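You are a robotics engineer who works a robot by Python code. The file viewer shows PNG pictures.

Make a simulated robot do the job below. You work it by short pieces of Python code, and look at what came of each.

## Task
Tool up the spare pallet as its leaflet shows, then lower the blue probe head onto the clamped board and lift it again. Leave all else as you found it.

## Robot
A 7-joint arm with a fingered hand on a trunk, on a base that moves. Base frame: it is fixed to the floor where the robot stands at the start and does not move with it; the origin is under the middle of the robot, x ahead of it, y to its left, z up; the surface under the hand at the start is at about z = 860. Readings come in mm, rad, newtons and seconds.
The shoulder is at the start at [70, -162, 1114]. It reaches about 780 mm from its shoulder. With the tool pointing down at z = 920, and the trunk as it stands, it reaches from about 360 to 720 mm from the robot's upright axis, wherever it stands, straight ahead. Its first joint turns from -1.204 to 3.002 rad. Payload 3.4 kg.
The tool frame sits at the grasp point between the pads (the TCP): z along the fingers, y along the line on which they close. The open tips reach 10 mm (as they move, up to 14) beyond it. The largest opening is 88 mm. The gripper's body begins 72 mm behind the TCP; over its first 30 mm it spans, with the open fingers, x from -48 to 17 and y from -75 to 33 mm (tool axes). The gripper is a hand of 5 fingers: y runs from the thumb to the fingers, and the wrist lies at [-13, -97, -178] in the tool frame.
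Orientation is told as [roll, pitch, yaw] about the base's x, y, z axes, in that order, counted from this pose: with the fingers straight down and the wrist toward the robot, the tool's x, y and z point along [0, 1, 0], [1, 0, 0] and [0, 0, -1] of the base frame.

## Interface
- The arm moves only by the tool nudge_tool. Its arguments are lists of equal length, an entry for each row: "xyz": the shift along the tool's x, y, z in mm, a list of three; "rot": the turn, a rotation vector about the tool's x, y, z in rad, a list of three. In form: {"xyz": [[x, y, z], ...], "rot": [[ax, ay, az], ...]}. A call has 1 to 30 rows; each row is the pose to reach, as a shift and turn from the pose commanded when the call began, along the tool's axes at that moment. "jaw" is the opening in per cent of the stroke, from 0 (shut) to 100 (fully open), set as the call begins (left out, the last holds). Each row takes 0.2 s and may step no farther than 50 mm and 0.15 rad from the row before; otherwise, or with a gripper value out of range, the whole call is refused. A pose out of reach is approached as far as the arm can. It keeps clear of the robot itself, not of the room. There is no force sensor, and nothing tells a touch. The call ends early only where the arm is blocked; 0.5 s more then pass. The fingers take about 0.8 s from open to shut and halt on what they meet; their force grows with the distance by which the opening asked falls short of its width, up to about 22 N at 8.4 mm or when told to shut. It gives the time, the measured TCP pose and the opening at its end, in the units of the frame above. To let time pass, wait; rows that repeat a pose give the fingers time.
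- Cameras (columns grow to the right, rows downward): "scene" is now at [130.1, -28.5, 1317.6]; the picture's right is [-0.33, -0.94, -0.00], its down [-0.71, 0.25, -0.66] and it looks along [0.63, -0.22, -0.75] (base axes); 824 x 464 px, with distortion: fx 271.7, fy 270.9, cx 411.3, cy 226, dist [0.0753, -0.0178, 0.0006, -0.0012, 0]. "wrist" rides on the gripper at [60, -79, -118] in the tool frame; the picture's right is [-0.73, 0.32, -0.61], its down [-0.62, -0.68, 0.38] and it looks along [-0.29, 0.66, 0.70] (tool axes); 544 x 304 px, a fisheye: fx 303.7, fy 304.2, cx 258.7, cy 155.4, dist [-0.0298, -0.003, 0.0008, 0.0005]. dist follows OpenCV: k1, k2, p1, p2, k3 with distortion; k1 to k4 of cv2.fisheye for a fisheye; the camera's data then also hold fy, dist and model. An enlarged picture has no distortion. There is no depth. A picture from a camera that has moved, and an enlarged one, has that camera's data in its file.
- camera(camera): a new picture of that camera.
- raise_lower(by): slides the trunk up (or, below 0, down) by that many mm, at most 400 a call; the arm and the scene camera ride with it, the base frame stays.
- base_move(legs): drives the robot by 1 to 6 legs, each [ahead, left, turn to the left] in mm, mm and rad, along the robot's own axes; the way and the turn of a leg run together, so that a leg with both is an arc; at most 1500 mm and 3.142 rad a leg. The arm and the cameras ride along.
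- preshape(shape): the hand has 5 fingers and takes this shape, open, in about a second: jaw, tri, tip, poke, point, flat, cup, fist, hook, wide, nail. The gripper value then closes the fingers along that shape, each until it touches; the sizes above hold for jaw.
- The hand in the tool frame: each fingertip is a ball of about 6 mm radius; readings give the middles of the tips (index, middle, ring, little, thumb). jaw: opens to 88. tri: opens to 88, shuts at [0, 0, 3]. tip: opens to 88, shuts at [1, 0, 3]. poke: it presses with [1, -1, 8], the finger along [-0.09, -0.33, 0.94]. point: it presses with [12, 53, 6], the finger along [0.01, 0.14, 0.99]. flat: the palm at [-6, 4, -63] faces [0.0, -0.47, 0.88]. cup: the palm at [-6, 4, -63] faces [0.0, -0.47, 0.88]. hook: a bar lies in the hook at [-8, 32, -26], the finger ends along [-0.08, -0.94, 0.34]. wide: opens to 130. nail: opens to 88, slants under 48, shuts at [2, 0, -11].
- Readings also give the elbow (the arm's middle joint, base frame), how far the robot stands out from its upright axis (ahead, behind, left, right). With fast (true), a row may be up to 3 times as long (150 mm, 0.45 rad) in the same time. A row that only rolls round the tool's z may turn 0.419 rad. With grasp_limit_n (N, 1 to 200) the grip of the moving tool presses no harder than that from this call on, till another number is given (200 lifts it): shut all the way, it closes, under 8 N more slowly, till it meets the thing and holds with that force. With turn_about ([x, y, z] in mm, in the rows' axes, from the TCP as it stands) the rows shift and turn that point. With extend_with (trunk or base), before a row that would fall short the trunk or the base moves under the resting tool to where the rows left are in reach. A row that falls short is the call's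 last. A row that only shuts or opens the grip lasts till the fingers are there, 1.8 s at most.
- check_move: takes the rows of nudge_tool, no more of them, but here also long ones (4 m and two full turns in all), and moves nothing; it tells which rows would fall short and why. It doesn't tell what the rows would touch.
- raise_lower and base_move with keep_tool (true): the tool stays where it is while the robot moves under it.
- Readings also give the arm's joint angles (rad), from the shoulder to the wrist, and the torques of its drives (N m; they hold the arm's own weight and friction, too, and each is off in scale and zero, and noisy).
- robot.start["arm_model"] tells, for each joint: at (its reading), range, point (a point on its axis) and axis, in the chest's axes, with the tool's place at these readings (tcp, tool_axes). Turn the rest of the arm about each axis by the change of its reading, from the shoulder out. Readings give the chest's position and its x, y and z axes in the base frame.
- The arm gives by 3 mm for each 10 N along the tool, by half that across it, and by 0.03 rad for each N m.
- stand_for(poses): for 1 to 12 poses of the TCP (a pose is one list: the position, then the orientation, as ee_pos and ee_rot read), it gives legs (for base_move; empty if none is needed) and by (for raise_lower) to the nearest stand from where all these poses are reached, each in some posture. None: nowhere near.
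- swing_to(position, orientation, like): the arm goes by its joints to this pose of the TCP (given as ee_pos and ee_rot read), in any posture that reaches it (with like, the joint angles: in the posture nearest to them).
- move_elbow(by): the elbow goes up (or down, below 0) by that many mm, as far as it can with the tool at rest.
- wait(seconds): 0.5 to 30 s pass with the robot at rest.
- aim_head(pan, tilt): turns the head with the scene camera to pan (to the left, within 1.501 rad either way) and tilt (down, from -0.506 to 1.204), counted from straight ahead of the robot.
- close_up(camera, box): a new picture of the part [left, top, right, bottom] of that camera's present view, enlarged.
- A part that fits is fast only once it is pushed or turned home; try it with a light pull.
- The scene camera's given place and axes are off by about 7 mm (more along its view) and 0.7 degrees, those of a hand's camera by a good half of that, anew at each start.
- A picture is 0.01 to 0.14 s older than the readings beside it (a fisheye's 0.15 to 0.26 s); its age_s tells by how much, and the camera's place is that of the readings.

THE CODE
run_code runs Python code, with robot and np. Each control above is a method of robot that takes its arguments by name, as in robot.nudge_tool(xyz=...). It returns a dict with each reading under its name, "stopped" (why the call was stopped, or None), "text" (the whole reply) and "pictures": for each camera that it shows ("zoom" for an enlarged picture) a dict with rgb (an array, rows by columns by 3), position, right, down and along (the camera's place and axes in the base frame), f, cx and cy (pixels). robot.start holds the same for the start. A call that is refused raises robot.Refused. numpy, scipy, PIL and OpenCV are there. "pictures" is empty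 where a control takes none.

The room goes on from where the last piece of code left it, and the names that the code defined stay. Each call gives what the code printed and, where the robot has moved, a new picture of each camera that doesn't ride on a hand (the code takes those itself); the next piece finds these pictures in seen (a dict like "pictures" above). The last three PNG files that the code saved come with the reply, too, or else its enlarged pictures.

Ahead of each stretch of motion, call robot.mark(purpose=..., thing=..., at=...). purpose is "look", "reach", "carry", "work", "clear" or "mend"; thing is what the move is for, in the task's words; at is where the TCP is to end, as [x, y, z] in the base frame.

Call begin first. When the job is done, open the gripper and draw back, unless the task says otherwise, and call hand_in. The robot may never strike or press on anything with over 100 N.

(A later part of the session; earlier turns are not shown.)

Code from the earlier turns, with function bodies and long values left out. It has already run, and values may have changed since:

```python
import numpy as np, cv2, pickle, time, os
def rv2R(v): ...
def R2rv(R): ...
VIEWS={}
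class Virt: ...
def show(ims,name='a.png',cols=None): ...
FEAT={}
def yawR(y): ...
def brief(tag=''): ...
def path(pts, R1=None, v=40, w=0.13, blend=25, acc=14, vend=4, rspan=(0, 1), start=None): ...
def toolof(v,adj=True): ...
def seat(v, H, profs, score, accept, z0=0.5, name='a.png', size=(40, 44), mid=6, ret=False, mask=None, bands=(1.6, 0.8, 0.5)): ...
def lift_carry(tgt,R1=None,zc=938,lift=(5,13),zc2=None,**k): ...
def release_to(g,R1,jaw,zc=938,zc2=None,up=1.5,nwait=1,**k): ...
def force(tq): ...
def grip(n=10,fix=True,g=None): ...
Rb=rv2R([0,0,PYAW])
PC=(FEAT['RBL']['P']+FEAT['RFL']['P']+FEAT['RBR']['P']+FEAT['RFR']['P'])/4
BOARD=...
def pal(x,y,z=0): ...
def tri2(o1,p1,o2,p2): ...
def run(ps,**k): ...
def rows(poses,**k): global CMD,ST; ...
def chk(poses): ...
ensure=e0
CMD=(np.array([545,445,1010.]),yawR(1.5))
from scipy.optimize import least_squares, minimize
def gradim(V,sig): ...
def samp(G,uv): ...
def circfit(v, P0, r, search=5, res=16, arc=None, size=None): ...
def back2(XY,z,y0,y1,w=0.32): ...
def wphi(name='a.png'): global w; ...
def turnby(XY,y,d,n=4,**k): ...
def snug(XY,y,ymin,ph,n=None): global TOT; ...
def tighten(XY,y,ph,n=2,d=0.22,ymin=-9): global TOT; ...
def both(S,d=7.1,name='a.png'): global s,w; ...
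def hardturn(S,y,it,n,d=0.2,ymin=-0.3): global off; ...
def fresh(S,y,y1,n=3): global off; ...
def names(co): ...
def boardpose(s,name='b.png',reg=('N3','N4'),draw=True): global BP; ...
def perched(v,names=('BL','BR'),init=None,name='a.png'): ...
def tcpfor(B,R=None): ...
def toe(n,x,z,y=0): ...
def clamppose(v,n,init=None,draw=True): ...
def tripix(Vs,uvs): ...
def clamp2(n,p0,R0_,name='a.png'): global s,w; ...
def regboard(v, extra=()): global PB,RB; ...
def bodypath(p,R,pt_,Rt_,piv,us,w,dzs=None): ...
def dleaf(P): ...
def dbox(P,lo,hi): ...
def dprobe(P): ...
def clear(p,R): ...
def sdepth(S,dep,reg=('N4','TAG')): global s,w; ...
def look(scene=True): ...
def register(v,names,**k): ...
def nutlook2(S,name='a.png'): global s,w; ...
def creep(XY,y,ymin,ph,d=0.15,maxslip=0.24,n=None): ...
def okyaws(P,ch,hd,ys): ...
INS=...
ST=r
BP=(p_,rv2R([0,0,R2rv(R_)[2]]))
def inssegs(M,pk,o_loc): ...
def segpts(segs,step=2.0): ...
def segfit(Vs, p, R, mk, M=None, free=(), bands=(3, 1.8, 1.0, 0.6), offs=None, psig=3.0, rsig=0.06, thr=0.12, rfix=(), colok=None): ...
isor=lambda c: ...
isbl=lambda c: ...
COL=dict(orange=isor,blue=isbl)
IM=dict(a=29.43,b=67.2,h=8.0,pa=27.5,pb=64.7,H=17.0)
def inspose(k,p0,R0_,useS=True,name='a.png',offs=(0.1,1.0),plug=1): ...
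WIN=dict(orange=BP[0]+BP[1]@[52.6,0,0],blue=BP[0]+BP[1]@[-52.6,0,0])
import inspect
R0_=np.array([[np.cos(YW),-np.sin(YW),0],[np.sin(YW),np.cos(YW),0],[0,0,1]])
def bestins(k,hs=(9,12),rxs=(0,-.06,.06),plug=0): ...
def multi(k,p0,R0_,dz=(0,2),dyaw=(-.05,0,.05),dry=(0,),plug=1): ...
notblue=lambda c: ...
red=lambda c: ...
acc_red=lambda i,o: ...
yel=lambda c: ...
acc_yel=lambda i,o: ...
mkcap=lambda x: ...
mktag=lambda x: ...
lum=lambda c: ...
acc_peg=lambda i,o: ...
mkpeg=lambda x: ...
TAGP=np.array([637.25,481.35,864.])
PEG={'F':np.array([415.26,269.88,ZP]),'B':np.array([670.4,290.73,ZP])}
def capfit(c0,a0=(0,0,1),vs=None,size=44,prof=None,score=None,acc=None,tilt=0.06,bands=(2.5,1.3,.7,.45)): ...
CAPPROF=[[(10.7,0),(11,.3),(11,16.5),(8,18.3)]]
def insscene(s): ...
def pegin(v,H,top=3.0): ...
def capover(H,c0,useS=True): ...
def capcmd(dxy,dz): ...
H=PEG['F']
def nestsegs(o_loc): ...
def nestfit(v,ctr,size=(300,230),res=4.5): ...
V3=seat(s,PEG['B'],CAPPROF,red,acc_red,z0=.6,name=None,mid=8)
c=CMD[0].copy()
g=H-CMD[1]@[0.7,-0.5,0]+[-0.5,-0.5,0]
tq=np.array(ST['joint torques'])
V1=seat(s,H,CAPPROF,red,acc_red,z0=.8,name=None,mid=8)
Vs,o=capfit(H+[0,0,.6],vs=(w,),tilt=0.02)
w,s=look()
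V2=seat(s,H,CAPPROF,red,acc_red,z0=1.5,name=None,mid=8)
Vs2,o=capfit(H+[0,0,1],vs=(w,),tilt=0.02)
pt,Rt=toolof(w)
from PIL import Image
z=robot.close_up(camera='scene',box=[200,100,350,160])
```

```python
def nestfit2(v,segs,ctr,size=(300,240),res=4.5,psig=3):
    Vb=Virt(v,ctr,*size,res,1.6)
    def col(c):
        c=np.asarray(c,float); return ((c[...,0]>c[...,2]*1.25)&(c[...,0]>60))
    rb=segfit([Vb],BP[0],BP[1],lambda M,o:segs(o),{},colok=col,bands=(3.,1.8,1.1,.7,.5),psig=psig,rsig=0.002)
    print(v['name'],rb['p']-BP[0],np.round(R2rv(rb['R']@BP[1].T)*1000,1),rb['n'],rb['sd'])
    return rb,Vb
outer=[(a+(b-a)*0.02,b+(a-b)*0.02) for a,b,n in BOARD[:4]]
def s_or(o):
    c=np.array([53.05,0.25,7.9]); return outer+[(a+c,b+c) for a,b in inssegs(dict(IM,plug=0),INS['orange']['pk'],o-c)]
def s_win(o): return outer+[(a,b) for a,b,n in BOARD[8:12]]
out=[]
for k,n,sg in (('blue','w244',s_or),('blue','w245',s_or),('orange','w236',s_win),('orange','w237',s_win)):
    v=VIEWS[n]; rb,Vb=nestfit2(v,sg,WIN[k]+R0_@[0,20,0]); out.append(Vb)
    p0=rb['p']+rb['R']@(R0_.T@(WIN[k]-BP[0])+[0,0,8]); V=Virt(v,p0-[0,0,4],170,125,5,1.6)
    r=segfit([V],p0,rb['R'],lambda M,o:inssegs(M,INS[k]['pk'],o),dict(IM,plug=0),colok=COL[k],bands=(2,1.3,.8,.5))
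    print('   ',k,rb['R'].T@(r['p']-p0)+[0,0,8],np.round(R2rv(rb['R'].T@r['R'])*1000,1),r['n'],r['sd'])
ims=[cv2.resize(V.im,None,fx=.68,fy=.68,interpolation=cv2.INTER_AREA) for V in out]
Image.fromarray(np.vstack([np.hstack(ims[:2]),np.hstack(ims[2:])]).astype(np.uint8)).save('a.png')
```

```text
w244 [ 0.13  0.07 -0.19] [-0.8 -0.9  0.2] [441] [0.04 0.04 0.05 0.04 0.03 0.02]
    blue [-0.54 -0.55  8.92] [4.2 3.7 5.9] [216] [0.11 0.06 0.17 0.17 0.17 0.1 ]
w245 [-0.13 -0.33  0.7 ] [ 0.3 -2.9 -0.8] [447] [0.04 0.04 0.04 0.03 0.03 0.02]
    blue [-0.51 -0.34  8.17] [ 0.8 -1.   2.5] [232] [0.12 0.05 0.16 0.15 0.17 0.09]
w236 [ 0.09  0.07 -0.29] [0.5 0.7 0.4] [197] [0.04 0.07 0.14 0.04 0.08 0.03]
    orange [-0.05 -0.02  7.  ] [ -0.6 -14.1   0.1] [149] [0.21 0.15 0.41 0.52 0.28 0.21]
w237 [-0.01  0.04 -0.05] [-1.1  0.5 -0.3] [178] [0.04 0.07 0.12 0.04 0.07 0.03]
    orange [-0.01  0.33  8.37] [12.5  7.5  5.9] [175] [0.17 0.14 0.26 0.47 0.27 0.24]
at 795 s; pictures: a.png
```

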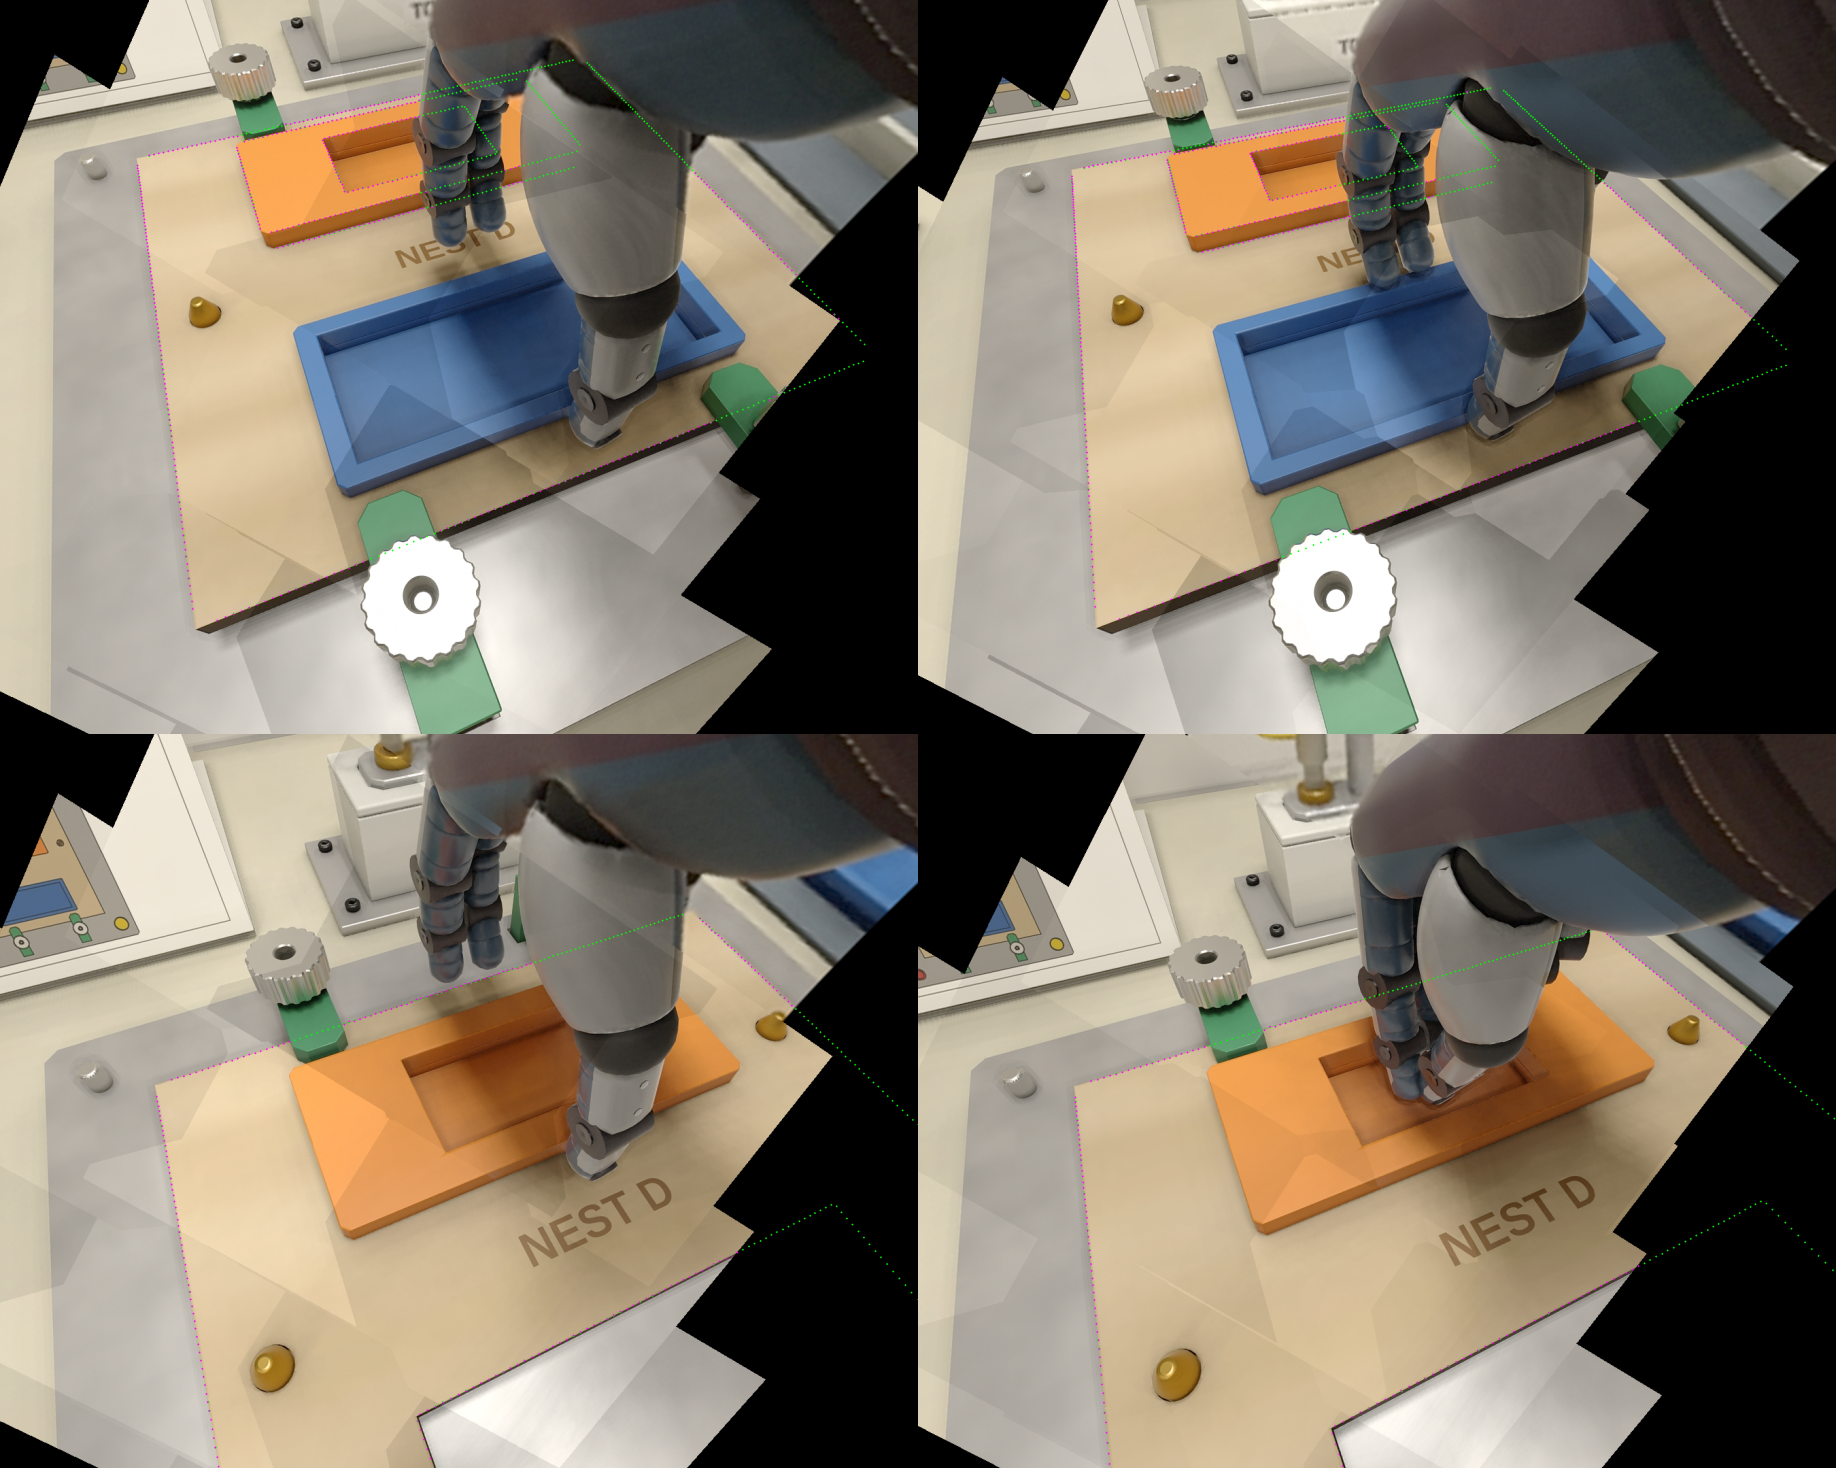

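```python
def shiftcmp(names,P,size=(34,30),res=20):
    Vs=[Virt(VIEWS[n],P,*size,res,1.5) for n in names]; return Vs
print([n for n in VIEWS if n.startswith('s2') and int(n[1:])>=232])
for n in [n for n in VIEWS if n.startswith('s2') and int(n[1:])>=232]: 
    if not np.any(VIEWS[n]['adj']): register(VIEWS[n],[])
Po=WIN['orange']+R0_@[-26,62,4]; Pb=WIN['blue']+R0_@[26,62,8]
A=shiftcmp(['s236','s237','s247'],Po); B=shiftcmp(['s244','s245','s247'],Pb)
for V in A+B:
    for u in range(0,V.im.shape[1],100): V.im[:,u:u+1]=(V.im[:,u:u+1]*.7).astype(V.im.dtype)
    for u in range(0,V.im.shape[0],100): V.im[u:u+1]=(V.im[u:u+1]*.7).astype(V.im.dtype)
show([cv2.resize(V.im,None,fx=.9,fy=.9) for V in A+B] if False else shiftcmp(['s236','s237','s247'],Po,(30,30))+shiftcmp(['s244','s245','s247'],Pb,(30,30)),'a.png',cols=3)
```

```text
['s232', 's233', 's234', 's235', 's236', 's237', 's238', 's239', 's240', 's241', 's242', 's243', 's244', 's245', 's246', 's247', 's248', 's249', 's250', 's251', 's252', 's253', 's254', 's255', 's256', 's257', 's258', 's259', 's260', 's261']
at 795 s; pictures: a.png
```

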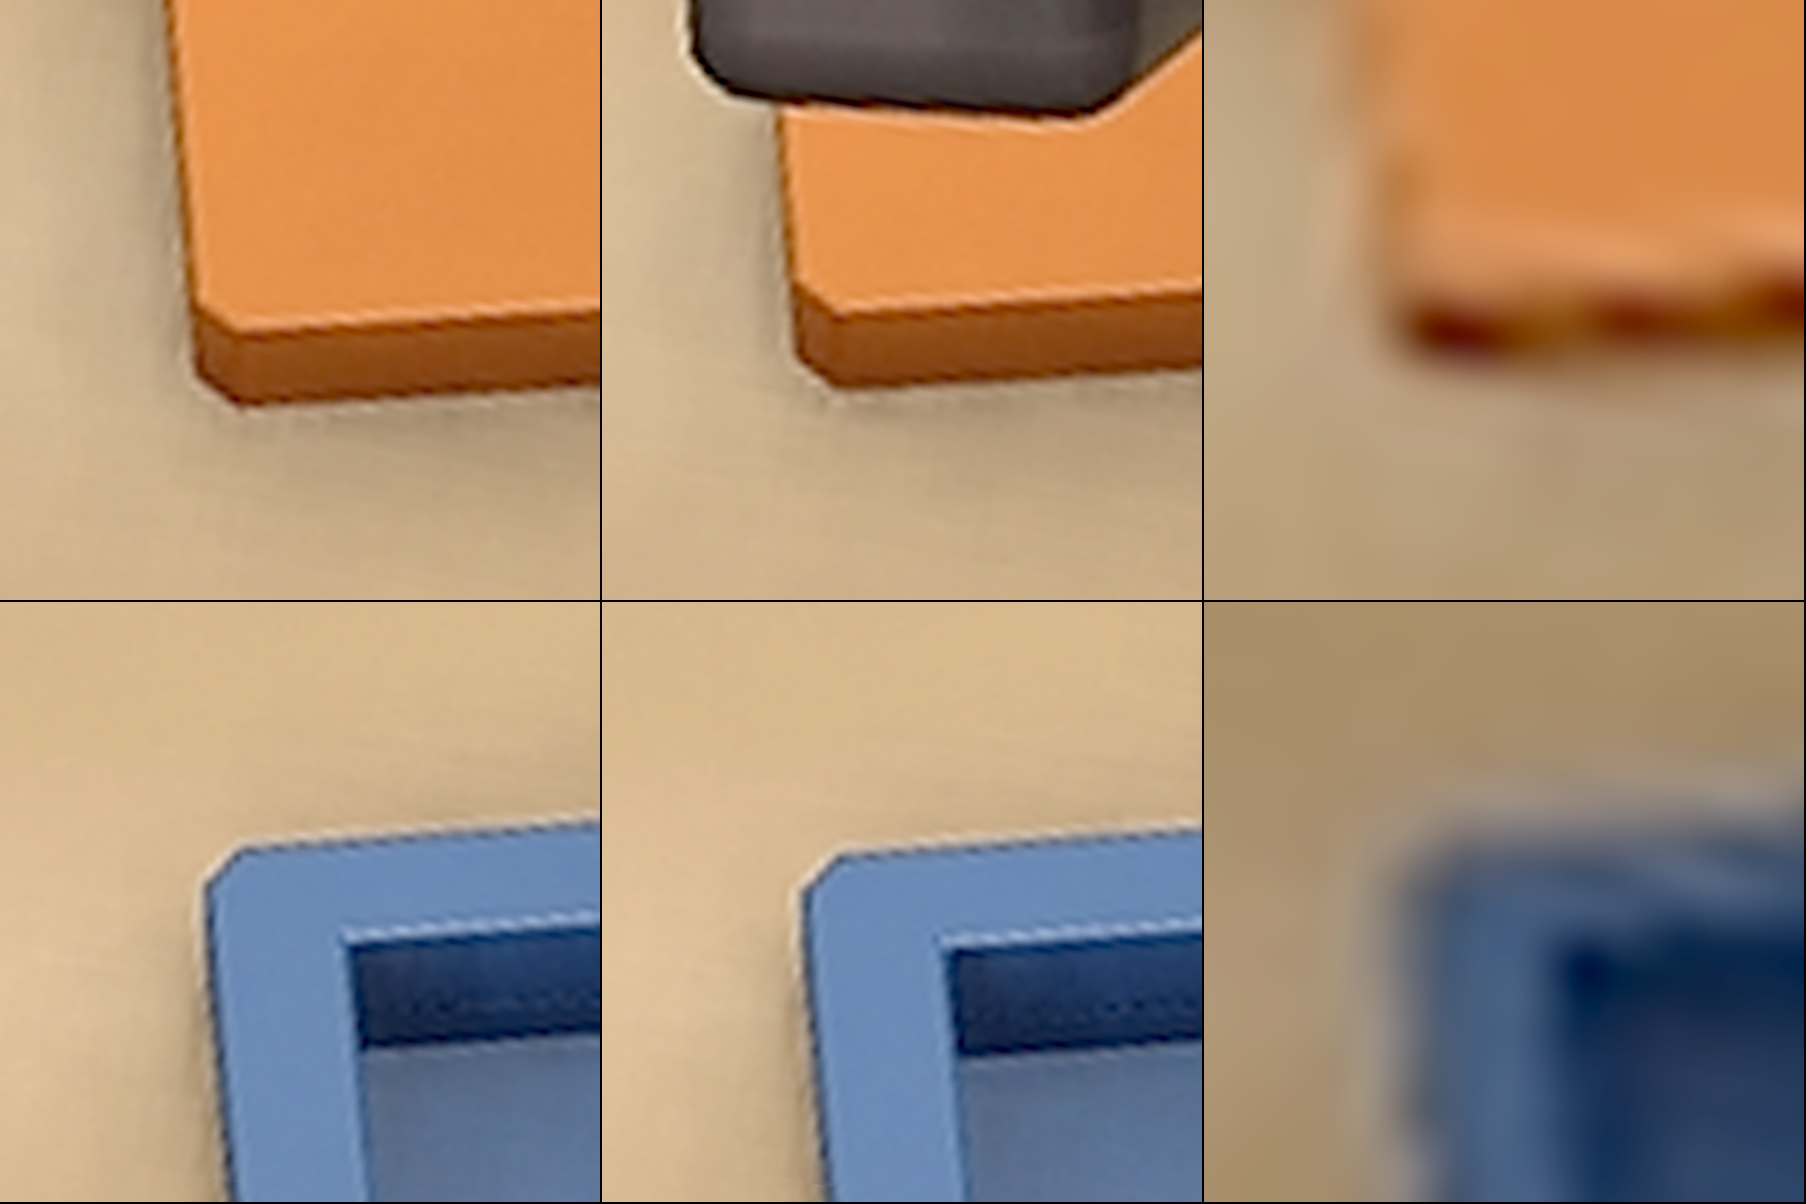

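```python
def gry(V):
    g=cv2.GaussianBlur(np.asarray(V.raw,np.float32).mean(-1),(0,0),3); return ((g-g.mean())/g.std()).astype(np.float32)
def dshift(na,nb,P,size):
    A=Virt(VIEWS[na],P,*size,20,1); B=Virt(VIEWS[nb],P,*size,20,1); M=np.eye(2,3,dtype=np.float32)
    a,b=gry(A),gry(B); (dx,dy),_=cv2.phaseCorrelate(a,b,cv2.createHanningWindow(a.shape[::-1],cv2.CV_32F))
    try: cc,M=cv2.findTransformECC(a,b,M,cv2.MOTION_TRANSLATION,(3,200,1e-6),None,15)
    except Exception: cc=0
    return np.array([M[0,2]/20,-M[1,2]/20]),round(cc,3)
Pt=BP[0]+R0_@[0,25,0]
Pol=WIN['orange']+R0_@[-27,64,4]; Por=WIN['orange']+R0_@[-27,-64,4]
for a,b in (('s236','s237'),('s236','s246'),('s237','s246')):
    print(a,b,'text',dshift(a,b,BP[0]+R0_@[0,8,0],(34,12)),'L',dshift(a,b,Pol,(16,12)),'R',dshift(a,b,Por,(12,10)))
for a,b in (('s244','s245'),('s244','s246'),('s245','s246')):
    print(a,b,'text',dshift(a,b,BP[0]+R0_@[0,27,0],(12,12)),'or',dshift(a,b,Pol,(16,12)),'L',dshift(a,b,Pb,(16,14)))
show([Virt(VIEWS[n],BP[0]+R0_@[0,30,0],110,70,8,1.4) for n in ('s236','s237','s245','s246')],'a.png',cols=2)
```

```text
s236 s237 text (array([-0.01,  0.05], dtype=float32), 0.987) L (array([-0.04,  0.85], dtype=float32), 0.988) R (array([ 0., -0.], dtype=float32), 0)
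s236 s246 text (array([ 0.01, -0.11], dtype=float32), 0.847) L (array([-0.04,  0.67], dtype=float32), 0.992) R (array([-0.35,  0.63], dtype=float32), 0.983)
s237 s246 text (array([ 0.02, -0.16], dtype=float32), 0.773) L (array([ 0.01, -0.18], dtype=float32), 0.995) R (array([-0.36, -1.46], dtype=float32), 0.714)
s244 s245 text (array([-0.07,  0.02], dtype=float32), 0.992) or (array([-0.08,  0.1 ], dtype=float32), 0.997) L (array([-0.23, -0.34], dtype=float32), 0.998)
s244 s246 text (array([0.06, 0.01], dtype=float32), 0.96) or (array([ 0.06, -0.02], dtype=float32), 0.994) L (array([-0.01, -0.39], dtype=float32), 0.978)
s245 s246 text (array([ 0.14, -0.01], dtype=float32), 0.956) or (array([ 0.13, -0.12], dtype=float32), 0.995) L (array([ 0.21, -0.06], dtype=float32), 0.98)
at 795 s; pictures: a.png
```

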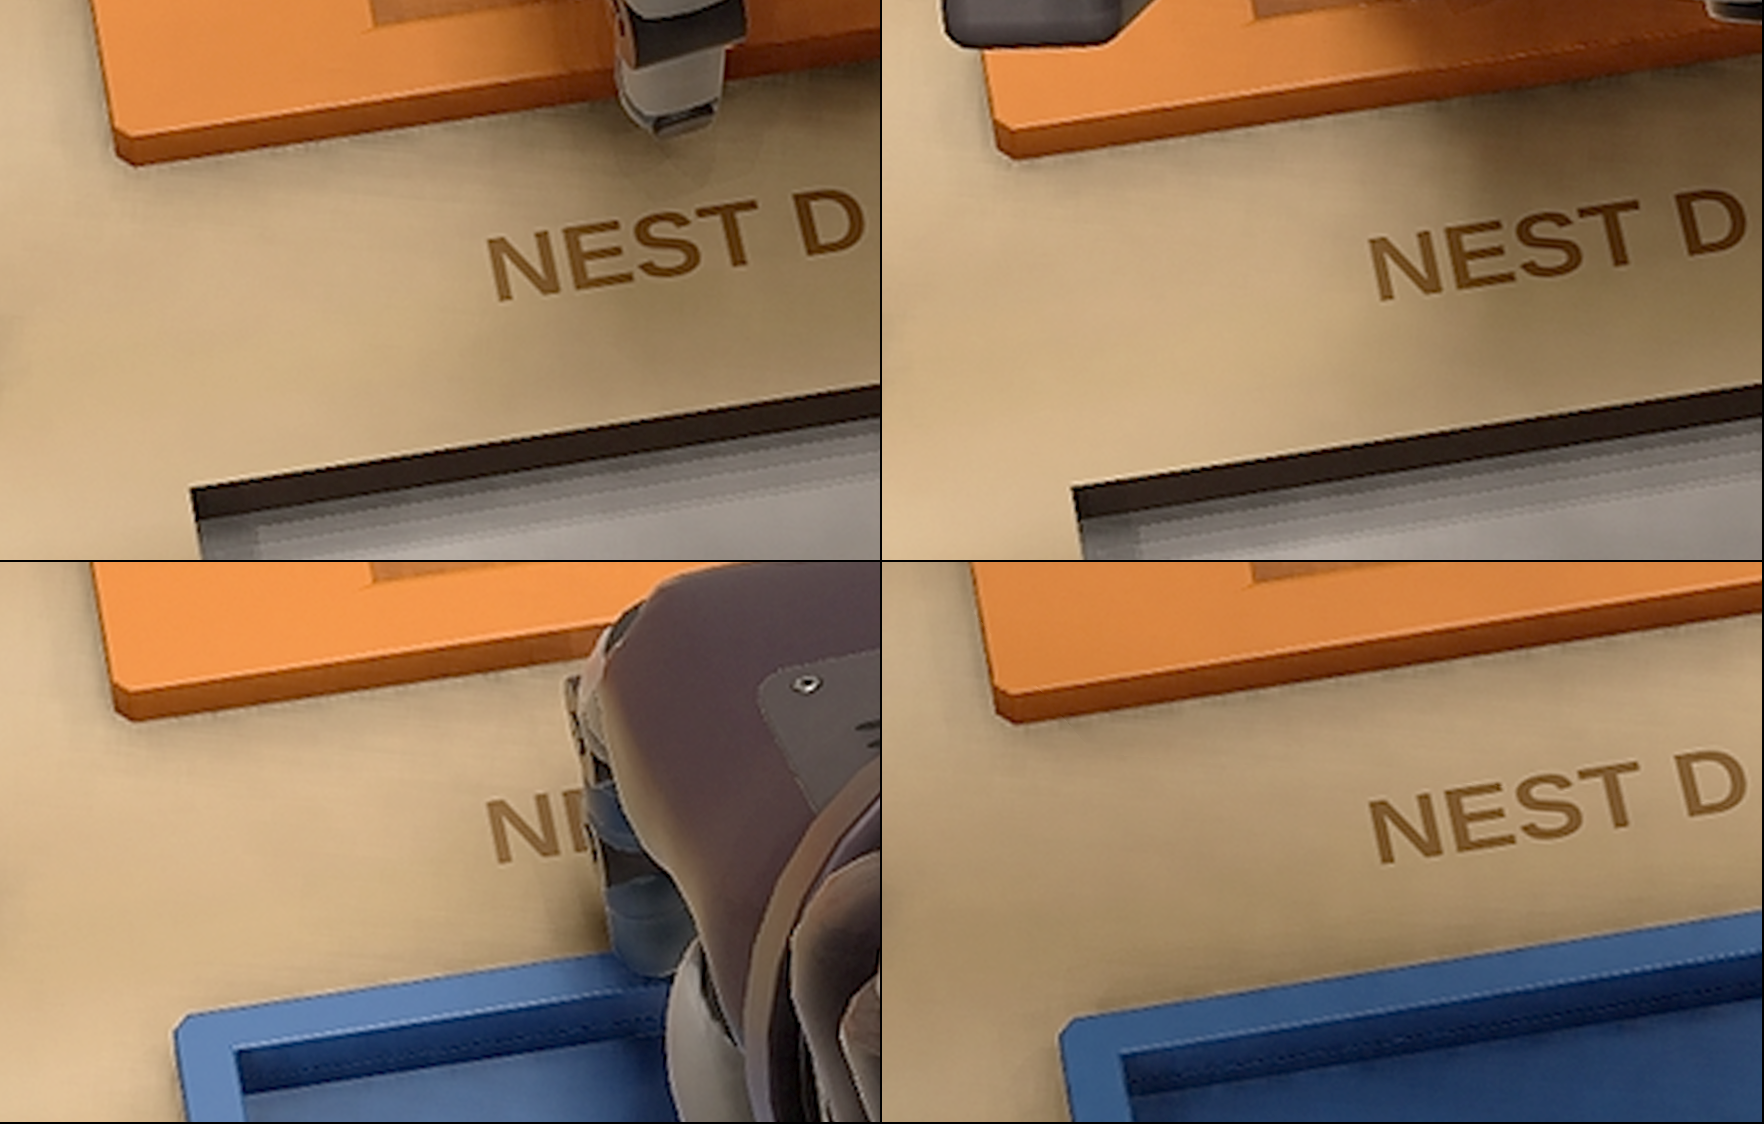

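```python
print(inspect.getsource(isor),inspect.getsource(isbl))
def jointfit(items,k,free_h=False):
    # items: (view, centre, size, res); board outer edges fix each view's shift, insert pose is shared
    c0=np.array({'orange':[52.6,0,8.],'blue':[-52.6,0,8.]}[k]); Vs=[];Gs=[]
    for v,ctr,size,res in items:
        V=Virt(v,ctr,*size,res,1.6); Vs.append(V); Gs.append(gradim(V,1.1))
    def segs(o): return [(a,b,0) for a,b in outer]+[(a,b,1) for a,b in inssegs(dict(IM,plug=0),INS[k]['pk'],o-c0)]
    S=[]
    for V in Vs:
        P=[];T=[];F=[]
        for a,b,f_ in segs(R0_.T@(V.o-BP[0])):
            n=int(np.linalg.norm(b-a)/1.5); u=(np.arange(n)+.5)/n; P.append(a+np.outer(u,b-a)); T.append(np.tile((b-a)/np.linalg.norm(b-a),(n,1))); F+=[f_]*n
        S.append((np.vstack(P),np.vstack(T),np.array(F,bool)))
    nv=len(Vs); x=np.zeros(6+6*nv+2)
    def model(x,i):
        P,T,F=S[i]; Q=P.copy(); Pi=P[F].copy()
        out=np.isclose(abs(Pi[:,0]),IM['a']); Pi[out,0]+=np.sign(Pi[out,0])*x[-1]; out=np.isclose(abs(Pi[:,1]),IM['b']); Pi[out,1]+=np.sign(Pi[out,1])*x[-1]
        Pi[Pi[:,2]<-1,2]-=x[-2]
        Q[F]=c0+x[:3]+Pi@rv2R(x[3:6]/50).T; y=x[6+6*i:12+6*i]; W=BP[0]+Q@R0_.T; o=Vs[i].o
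        return o+(W-o)@rv2R(y[3:]/200).T+y[:3],T@R0_.T
    for b in (2.5,1.5,.9,.6,.5):
        E=[]
        for i,V in enumerate(Vs):
            P,T=model(x,i); uv=V.pix(P); t=V.pix(P+T*.5)-uv; t/=np.linalg.norm(t,axis=1)[:,None]; n=np.c_[t[:,1],-t[:,0]]; res=items[i][3]
            ds=np.linspace(-b,b,int(b*res*8)+3)*res; Q=(uv[:,None]+ds[None,:,None]*n[:,None]).reshape(-1,2)
            rm=lambda G:cv2.remap(G,Q[:,0].reshape(len(uv),-1).astype(np.float32),Q[:,1].reshape(len(uv),-1).astype(np.float32),cv2.INTER_LINEAR)
            gx,gy=rm(Gs[i][0]),rm(Gs[i][1]); gn=np.linalg.norm(gx*n[:,None,0:1]+gy*n[:,None,1:2],axis=2); gt=np.linalg.norm(gx*t[:,None,0:1]+gy*t[:,None,1:2],axis=2)
            sc=(gn-gt)*(1-.25*(ds/ds[-1])**2); kk=sc.argmax(1); ar=np.arange(len(uv)); ok=((gn-gt)[ar,kk]>.12)&(kk>0)&(kk<len(ds)-1); e=uv+ds[kk][:,None]*n
            A=np.asarray(samp(V.raw,e+n*res*.9),float); B=np.asarray(samp(V.raw,e-n*res*.9),float)
            ci=(lambda c:(c[:,0]>c[:,2]*2.2)&(c[:,0]>70)&(c[:,0]>c[:,1]*1.35)) if k=='orange' else (lambda c:(c[:,2]>c[:,0]*1.35)&(c[:,2]>45))
            cw_=lambda c:(c[:,0]>c[:,2]*1.22)&(c[:,0]<c[:,2]*2.2)&(c[:,0]>70)&(c[:,0]<c[:,1]*1.35)
            F=S[i][2]; ok&=np.where(F,(ci(A)&(ci(B)|cw_(B)))|(ci(B)&cw_(A)),(cw_(A)&~ci(B))|(cw_(B)&~ci(A)))
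            E.append((ok,e,n))
        def f(x):
            o=[(((Vs[i].pix(model(x,i)[0])-E[i][1])*E[i][2]).sum(1)/items[i][3]/.12)[E[i][0]] for i in range(nv)]
            r=np.concatenate(o); m=max(1,b*2); r=np.sign(r)*np.sqrt(np.log1p((r/m)**2))*m
            pr=[x[6+6*i:12+6*i]/(np.array([.25,.25,.25,.02,.02,.02]) if Vs[i].v['cam']=='scene' else np.array([2,2,2,.4,.4,.4])) for i in range(nv)]
            return np.r_[r*.4,x[:3]/2,x[3:5]/50/.004,x[5]/50/.02,np.concatenate(pr),x[-2]/.3,x[-1]/.15]
        s_=least_squares(lambda u:f(x+u-1),np.ones(len(x)),diff_step=1e-3,max_nfev=12); x=x+s_.x-1
    sd=np.sqrt(np.diag(np.linalg.pinv(s_.jac.T@s_.jac)))
    print(k,'xyz',x[:3]+[0,0,8],'rot',x[3:6]*20,'h',IM['h']+x[-2],'da',x[-1],'bottom',round(8+x[2]-IM['h']-x[-2],2),'sd',sd[:3],[(int((e[0]&s[2]).sum()),int((e[0]&~s[2]).sum())) for e,s in zip(E,S)])
    for i,V in enumerate(Vs):
        for q in E[i][1][E[i][0]]: cv2.circle(V.im,(int(round(q[0])),int(round(q[1]))),1,(255,0,255),-1)
    return Vs
Vo=jointfit([(VIEWS['s246'],BP[0],(290,220),4),(VIEWS['w240'],BP[0]+R0_@[10,20,0],(300,200),4.5),(VIEWS['w248'],BP[0]+R0_@[70,50,0],(190,170),5),(VIEWS['w237'],WIN['orange']+R0_@[0,20,0],(300,240),4.5)],'orange')
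Vb_=jointfit([(VIEWS['s246'],BP[0],(290,220),4),(VIEWS['w245'],WIN['blue']+R0_@[0,20,0],(300,240),4.5),(VIEWS['w254'],pal(-70,30,15),(250,160),4.5)],'blue')
show([Vo[2],Vo[0]],'a.png')
```

```text
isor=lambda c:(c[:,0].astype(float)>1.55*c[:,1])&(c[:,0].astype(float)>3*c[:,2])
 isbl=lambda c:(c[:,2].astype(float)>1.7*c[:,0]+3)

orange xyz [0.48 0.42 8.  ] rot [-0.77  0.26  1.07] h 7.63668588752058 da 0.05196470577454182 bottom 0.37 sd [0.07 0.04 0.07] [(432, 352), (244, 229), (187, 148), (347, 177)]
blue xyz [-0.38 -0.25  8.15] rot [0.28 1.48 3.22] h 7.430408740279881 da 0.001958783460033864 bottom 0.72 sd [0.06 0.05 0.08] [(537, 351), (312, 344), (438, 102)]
at 795 s; pictures: none, as the robot has not moved
```

```python
REC,sc_,V=circfit(s,FEAT['TAG']['P'],13.25,search=2); print(REC,Rb.T@(REC-PC),sc_); show([V],'a.png')
print(ST['joints'] if 'joints' in ST else [k for k in ST])
gT=TAGP+[0,0,14]
p1=path([[415.6,269.5,926],[gT[0],gT[1],920],gT],yawR(0.8))
for y in (-0.3,-0.1,1.45,1.6,1.7):
    p2=path([[gT[0],gT[1],945],[REC[0],REC[1],945],REC+[0,0,10]],yawR(y),start=p1[-1])
    print(y,chk(p1[1::2]+[p1[-1]]+p2[::2]+[p2[-1]])[:300])
```

```text
[438.67   6.02 874.42] [-126.01 -129.93   -0.01] 0.9649341573647024
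['stopped', 'text', 't', 'ee_pos', 'ee_rot', 'width', 'shape', 'fingertips', 'joint angles', 'joint torques', 'elbow', "joints allow a turn about the tool's z of", 'trunk travel left (down, up)', 'robot x, y, heading', 'stands out', 'chest position', 'chest axes', 'head pan, tilt', 'pictures']
-0.3 would fall short: row 15, 16 (row 15: joint 3, 4, 6 at its end (1 is at the shoulder); short by 57.0 mm and 0.105 rad; another posture of the arm reaches the last pose; with extend_with the robot looks for a place from which the rows are in reach)
fingertips at the last pose, as now bent (base frame
-0.1 would fall short: row 15, 16 (row 15: joint 4 at its end (1 is at the shoulder); short by 54.0 mm and 0.07 rad; another posture of the arm reaches the last pose; with extend_with the robot looks for a place from which the rows are in reach)
fingertips at the last pose, as now bent (base frame): [[45
1.45 every row is in reach
fingertips at the last pose, as now bent (base frame): [[433.0, 19.0, 880.0], [447.0, 16.0, 882.0], [458.0, -2.0, 939.0], [469.0, -3.0, 943.0], [437.0, -9.0, 882.0]]
1.6 every row is in reach
fingertips at the last pose, as now bent (base frame): [[432.0, 18.0, 880.0], [446.0, 18.0, 882.0], [459.0, 1.0, 939.0], [470.0, 1.0, 943.0], [439.0, -9.0, 882.0]]
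1.7 every row is in reach
fingertips at the last pose, as now bent (base frame): [[430.0, 17.0, 880.0], [444.0, 18.0, 882.0], [459.0, 3.0, 939.0], [470.0, 4.0, 943.0], [441.0, -9.0, 882.0]]
at 795 s; pictures: scene, a.png
```

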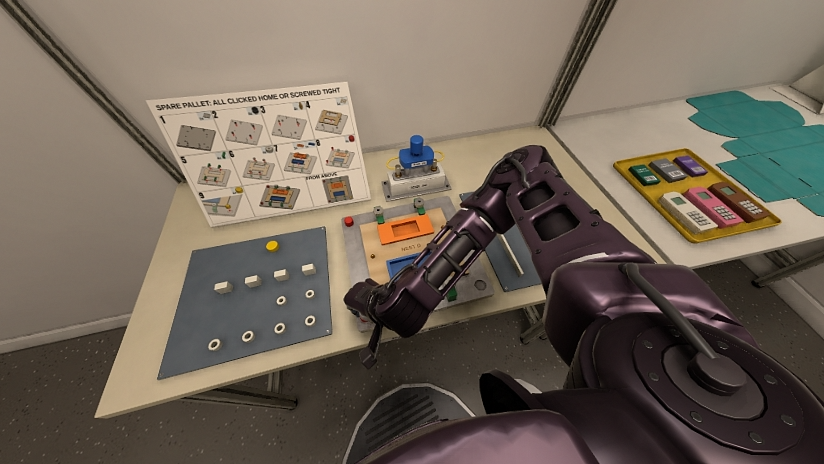

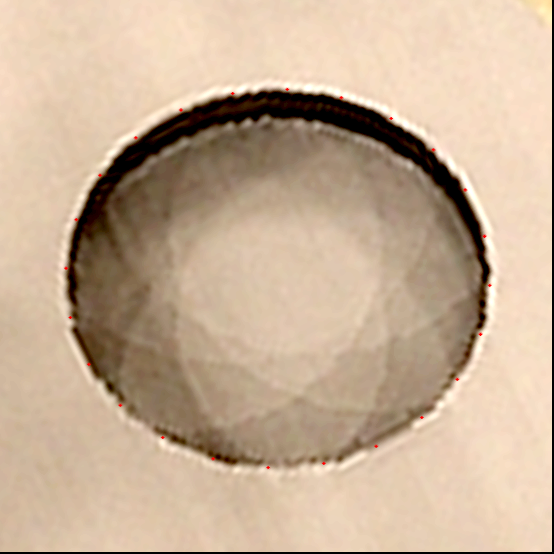

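```python
g=TAGP+[-0.3,-0.5,14.3]
robot.mark(purpose='reach',thing='yellow tag',at=[float(x) for x in g])
release_to(g,yawR(0.85),50,zc=930,zc2=918,up=-2.5,nwait=1,grasp_limit_n=12)
w,s=look(); register(s,[])
TAGPROF=[[(12.3,0),(12.9,.6),(12.9,13.2),(12.1,14)]]
Vs,o=capfit(TAGP,vs=(w,),tilt=0.005,prof=TAGPROF,score=yel,acc=acc_yel,size=48); pt,Rt=toolof(w); print(o,Rt.T@(o[0]-pt)); show(Vs,'a.png')
```

```text
at grasp t 799.0 pos [637.2 482.1 879.1] rot [-0.002, 0.0, 0.848] err [0.25 1.25 0.8 ] rerr [-1.32 -1.5  -2.  ] w 44.2 
fit c [639.33 481.01 861.23] tilt mrad [ 0.61 -0.14] sd [0.31 0.31 0.31 4.82 4.72] offs [0.02 0.02]
(array([639.33, 481.01, 861.23]), array([ 0., -0.,  1.])) [-1.35  2.26 16.42]
at 799 s; pictures: scene, a.png
```

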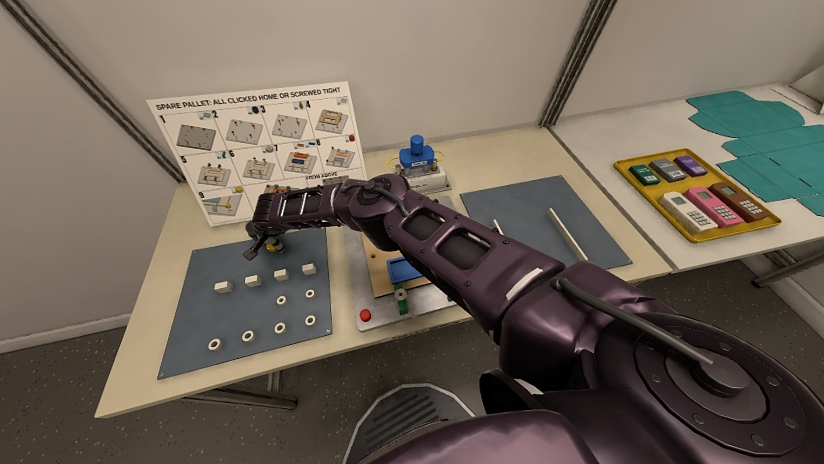

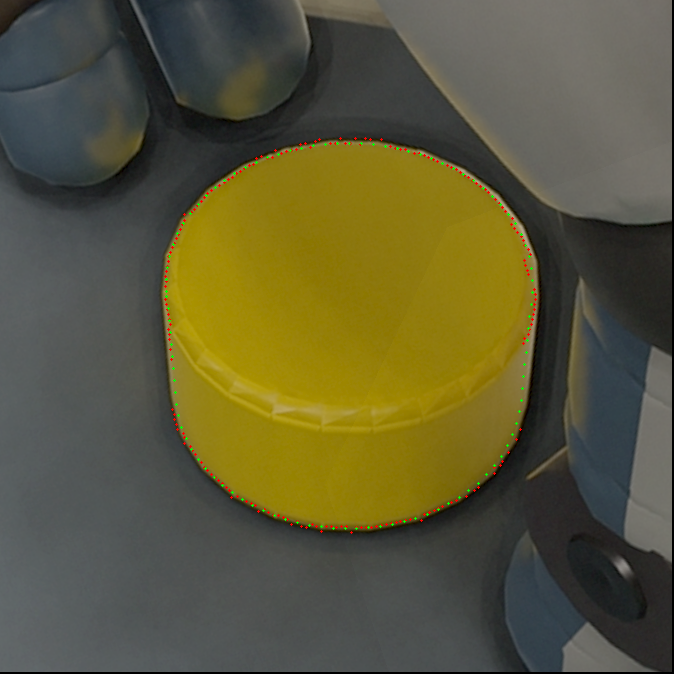

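```python
grip(12,fix=False)
w,s=look(); register(s,[])
yel2=lambda c:100*np.tanh(np.clip(yel(c)/(np.asarray(c,float).mean(-1)+15)*100-8,0,None)/45)
acc_y2=lambda i,o:(yel2(i)>35)&(yel2(i)-yel2(o)>20)&(yel2(o)<50)
TAGPROF=[[(12.2,0),(13,.8),(13,13.2),(12.2,14)]]
Vs,o=capfit(TAGP,vs=(w,),tilt=0.05,prof=TAGPROF,score=yel2,acc=acc_y2,size=48); pt,Rt=toolof(w); it=Rt.T@(o[0]-pt); print(o,it,Rt.T@o[1]); show(Vs,'a.png')
```

```text
grip t 800.5 pos [637.1 482.3 879.2] rot [-0.002, 0.0, 0.848] err [0.15 1.45 0.9 ] rerr [-1.32 -1.5  -2.  ] w 20.1 
[[7.4, 15.8, 3.2], [-6.3, 14.5, 3.5], [-21.4, -6.2, -48.5], [-30.4, -6.7, -53.5], [0.5, -17.3, 2.5]]
fit c [635.55 479.37 864.78] tilt mrad [ 9.16 36.27] sd [ 0.46  0.34  0.46 16.89 12.65] offs [0.03 0.02]
(array([635.55, 479.37, 864.78]), array([0.01, 0.04, 1.  ])) [ 0.24 -1.5  12.98] [ 0.02  0.03 -1.  ]
at 801 s; pictures: scene, a.png
```

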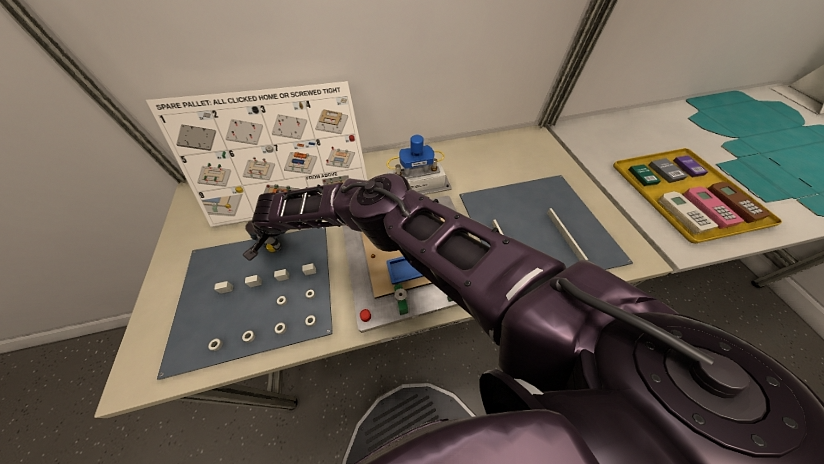

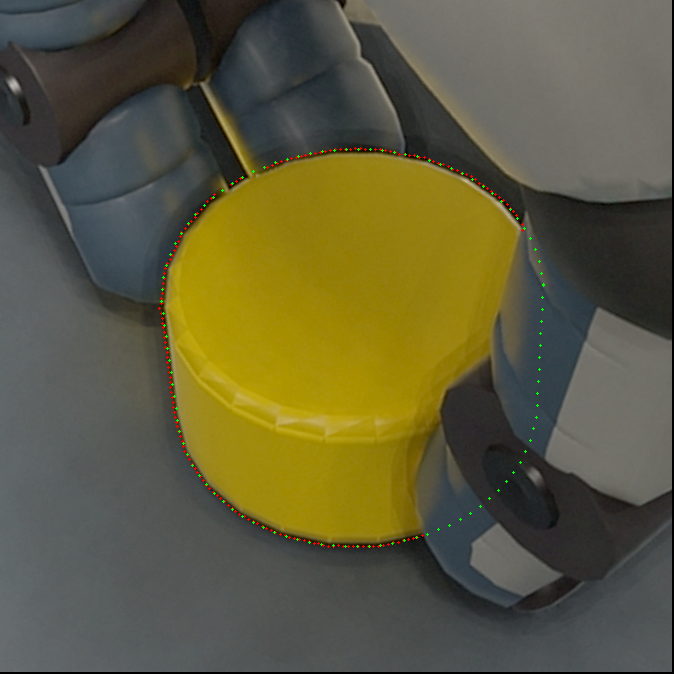

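```python
it=np.array([-0.2,-0.8,14.0]); H=REC.copy(); R1=yawR(1.6); tgt=H+[0,0,3.5]-R1@it
robot.mark(purpose='carry',thing='yellow tag into the recess',at=[float(x) for x in H-[0,0,3]-R1@it])
ps=lift_carry(tgt,R1,zc=944,zc2=946); print(len(ps),min(clear(*q) for q in ps))
run(ps); brief('hover')
w,s=look(); register(s,[])
ensure(w,[H+[0,0,8]],26,4); ensure(s,[H+[0,0,8]],26,6)
show([Virt(w,H+[0,0,8],54,54,15,1.6),Virt(s,H+[0,0,8],54,54,15,1.6)],'b.png')
```

```text
20 (np.float64(87.42161536559462), 6)
hover t 805.5 pos [438.1   6.6 891.5] rot [-0.001, 0.002, 1.598] err [-0.34 -0.21 -0.42] rerr [-1.97 -1.06 -2.  ] w 17.4
at 806 s; pictures: scene, b.png
```

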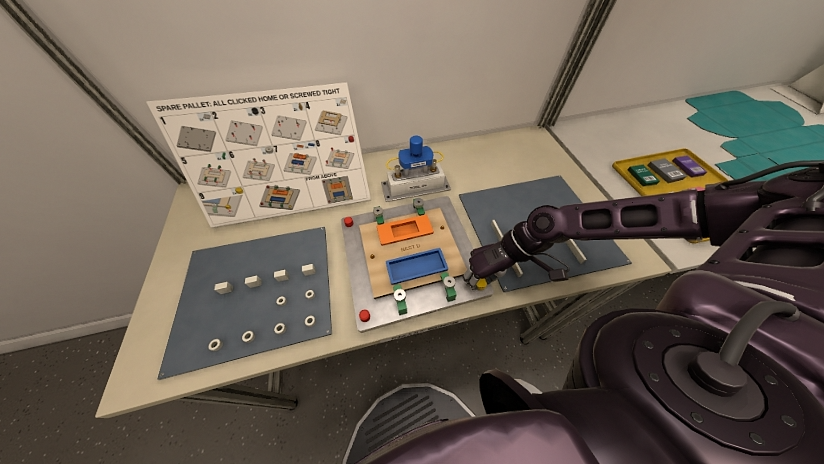

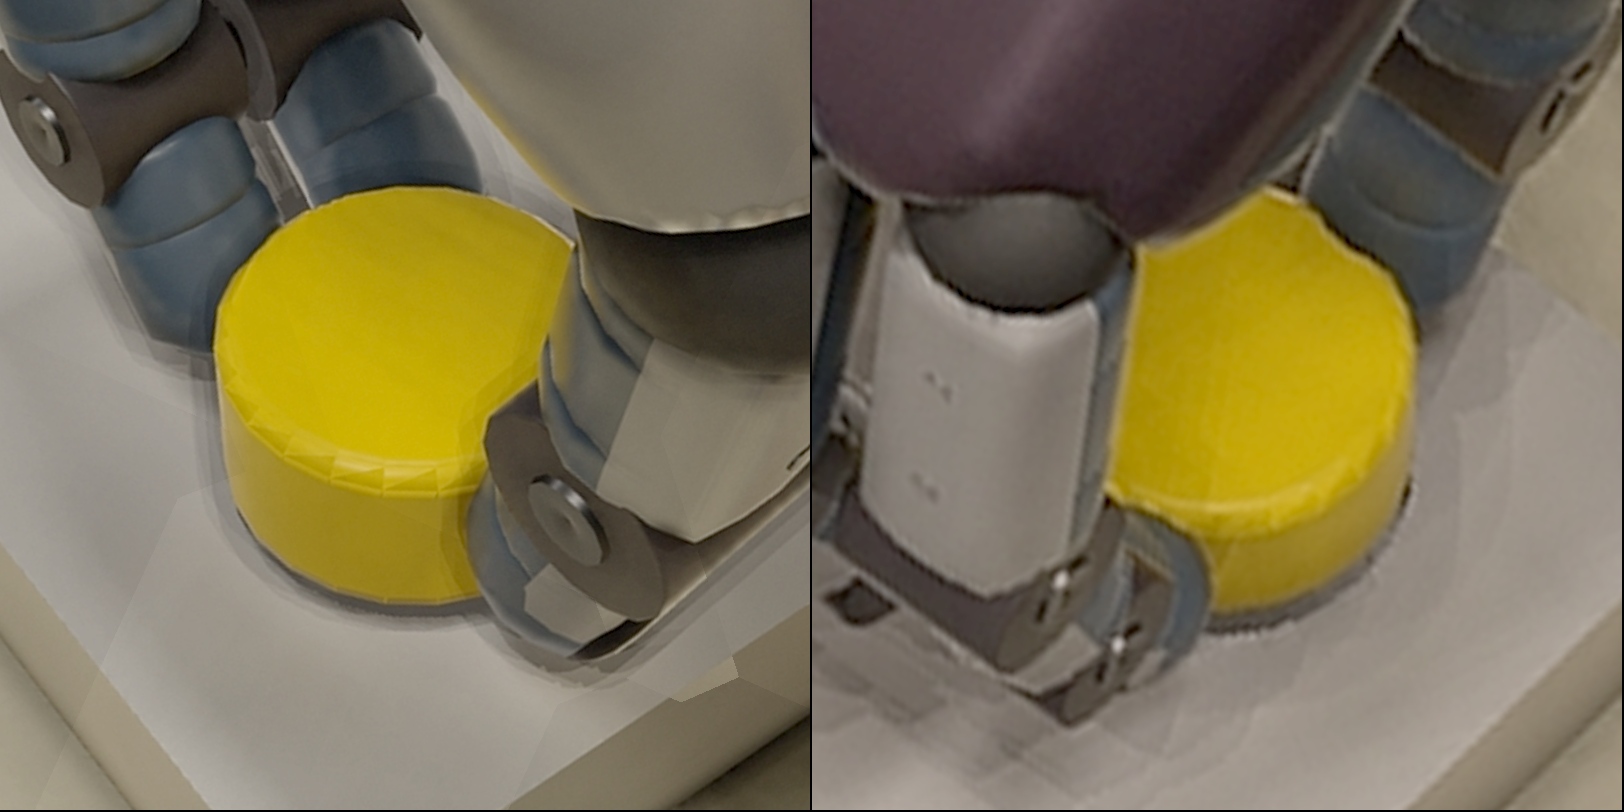

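```python
def rimfit(v,H,a0,a1,r=13.25):
    V=Virt(v,H+[0,0,2],36,30,24,1.7); G=cv2.GaussianBlur(np.asarray(V.raw,np.float32).mean(-1),(0,0),1.5)
    az=np.arctan2(*(V.o-H)[[1,0]]); th=az+np.linspace(a0,a1,60); U=np.c_[np.cos(th),np.sin(th),0*th]
    def sc(d):
        c=H+[d[0],d[1],0]; f=lambda rr:cv2.remap(G,*[V.pix(c+U*rr)[:,j].astype(np.float32)[None] for j in (0,1)],cv2.INTER_LINEAR)[0]
        return np.tanh((f(r+.14)-f(r-.14))/12).mean()
    g=np.arange(-3,3.01,.08); s_,dx,dy=max((sc((x,y)),x,y) for x in g for y in g); c=H+[dx,dy,0]
    for q in V.pix(c+U[::3]*r): cv2.circle(V.im,(int(round(q[0])),int(round(q[1]))),1,(255,0,0),-1)
    print(v['name'],'rim',c-H,round(s_,2)); return c,V
rw,V1=rimfit(w,H,-1.35,0.3); rs_,V2=rimfit(s,H,0,1.5)
yel3=lambda c:100*np.tanh(np.clip(yel(c)-14,0,None)/55)
acc_y3=lambda i,o:(yel3(i)>35)&(yel3(i)-yel3(o)>20)&(yel3(o)<45)
Vw,ow=capfit(rw+[0,0,2],vs=(w,),tilt=0.04,prof=TAGPROF,score=yel3,acc=acc_y3,size=44)
Vs,os_=capfit(H+[0,0,2],ow[1],vs=(s,),tilt=0.03,prof=TAGPROF,score=yel3,acc=acc_y3,size=44)
d=rw-H; print(ow[0]-d-H,os_[0]-H); X=tri2(Vw[0].o-d,ow[0]-d,Vs[0].o,os_[0]); print(X[0]-H,X[1:])
show([V1,V2]+Vw+Vs,'a.png',cols=2)
```

```text
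w264 rim [1.64 0.84 0.  ] 0.86
s264 rim [0.12 0.04 0.  ] 0.95
fit c [440.04   7.1  875.19] tilt mrad [-26.08 -15.34] sd [ 0.36  0.48  0.48 13.39 18.25] offs [-0.    0.03]
fit c [438.44   6.06 877.14] tilt mrad [-10.73 -10.97] sd [ 0.84  0.84  2.36 21.11 21.36] offs [0. 0.]
[-0.27  0.24  0.77] [-0.23  0.04  2.72]
[-0.23 -0.26  1.65] (np.float64(0.7525348612262697), array([-0.94,  1.05]), np.float64(48.62885897557642))
at 806 s; pictures: a.png
```

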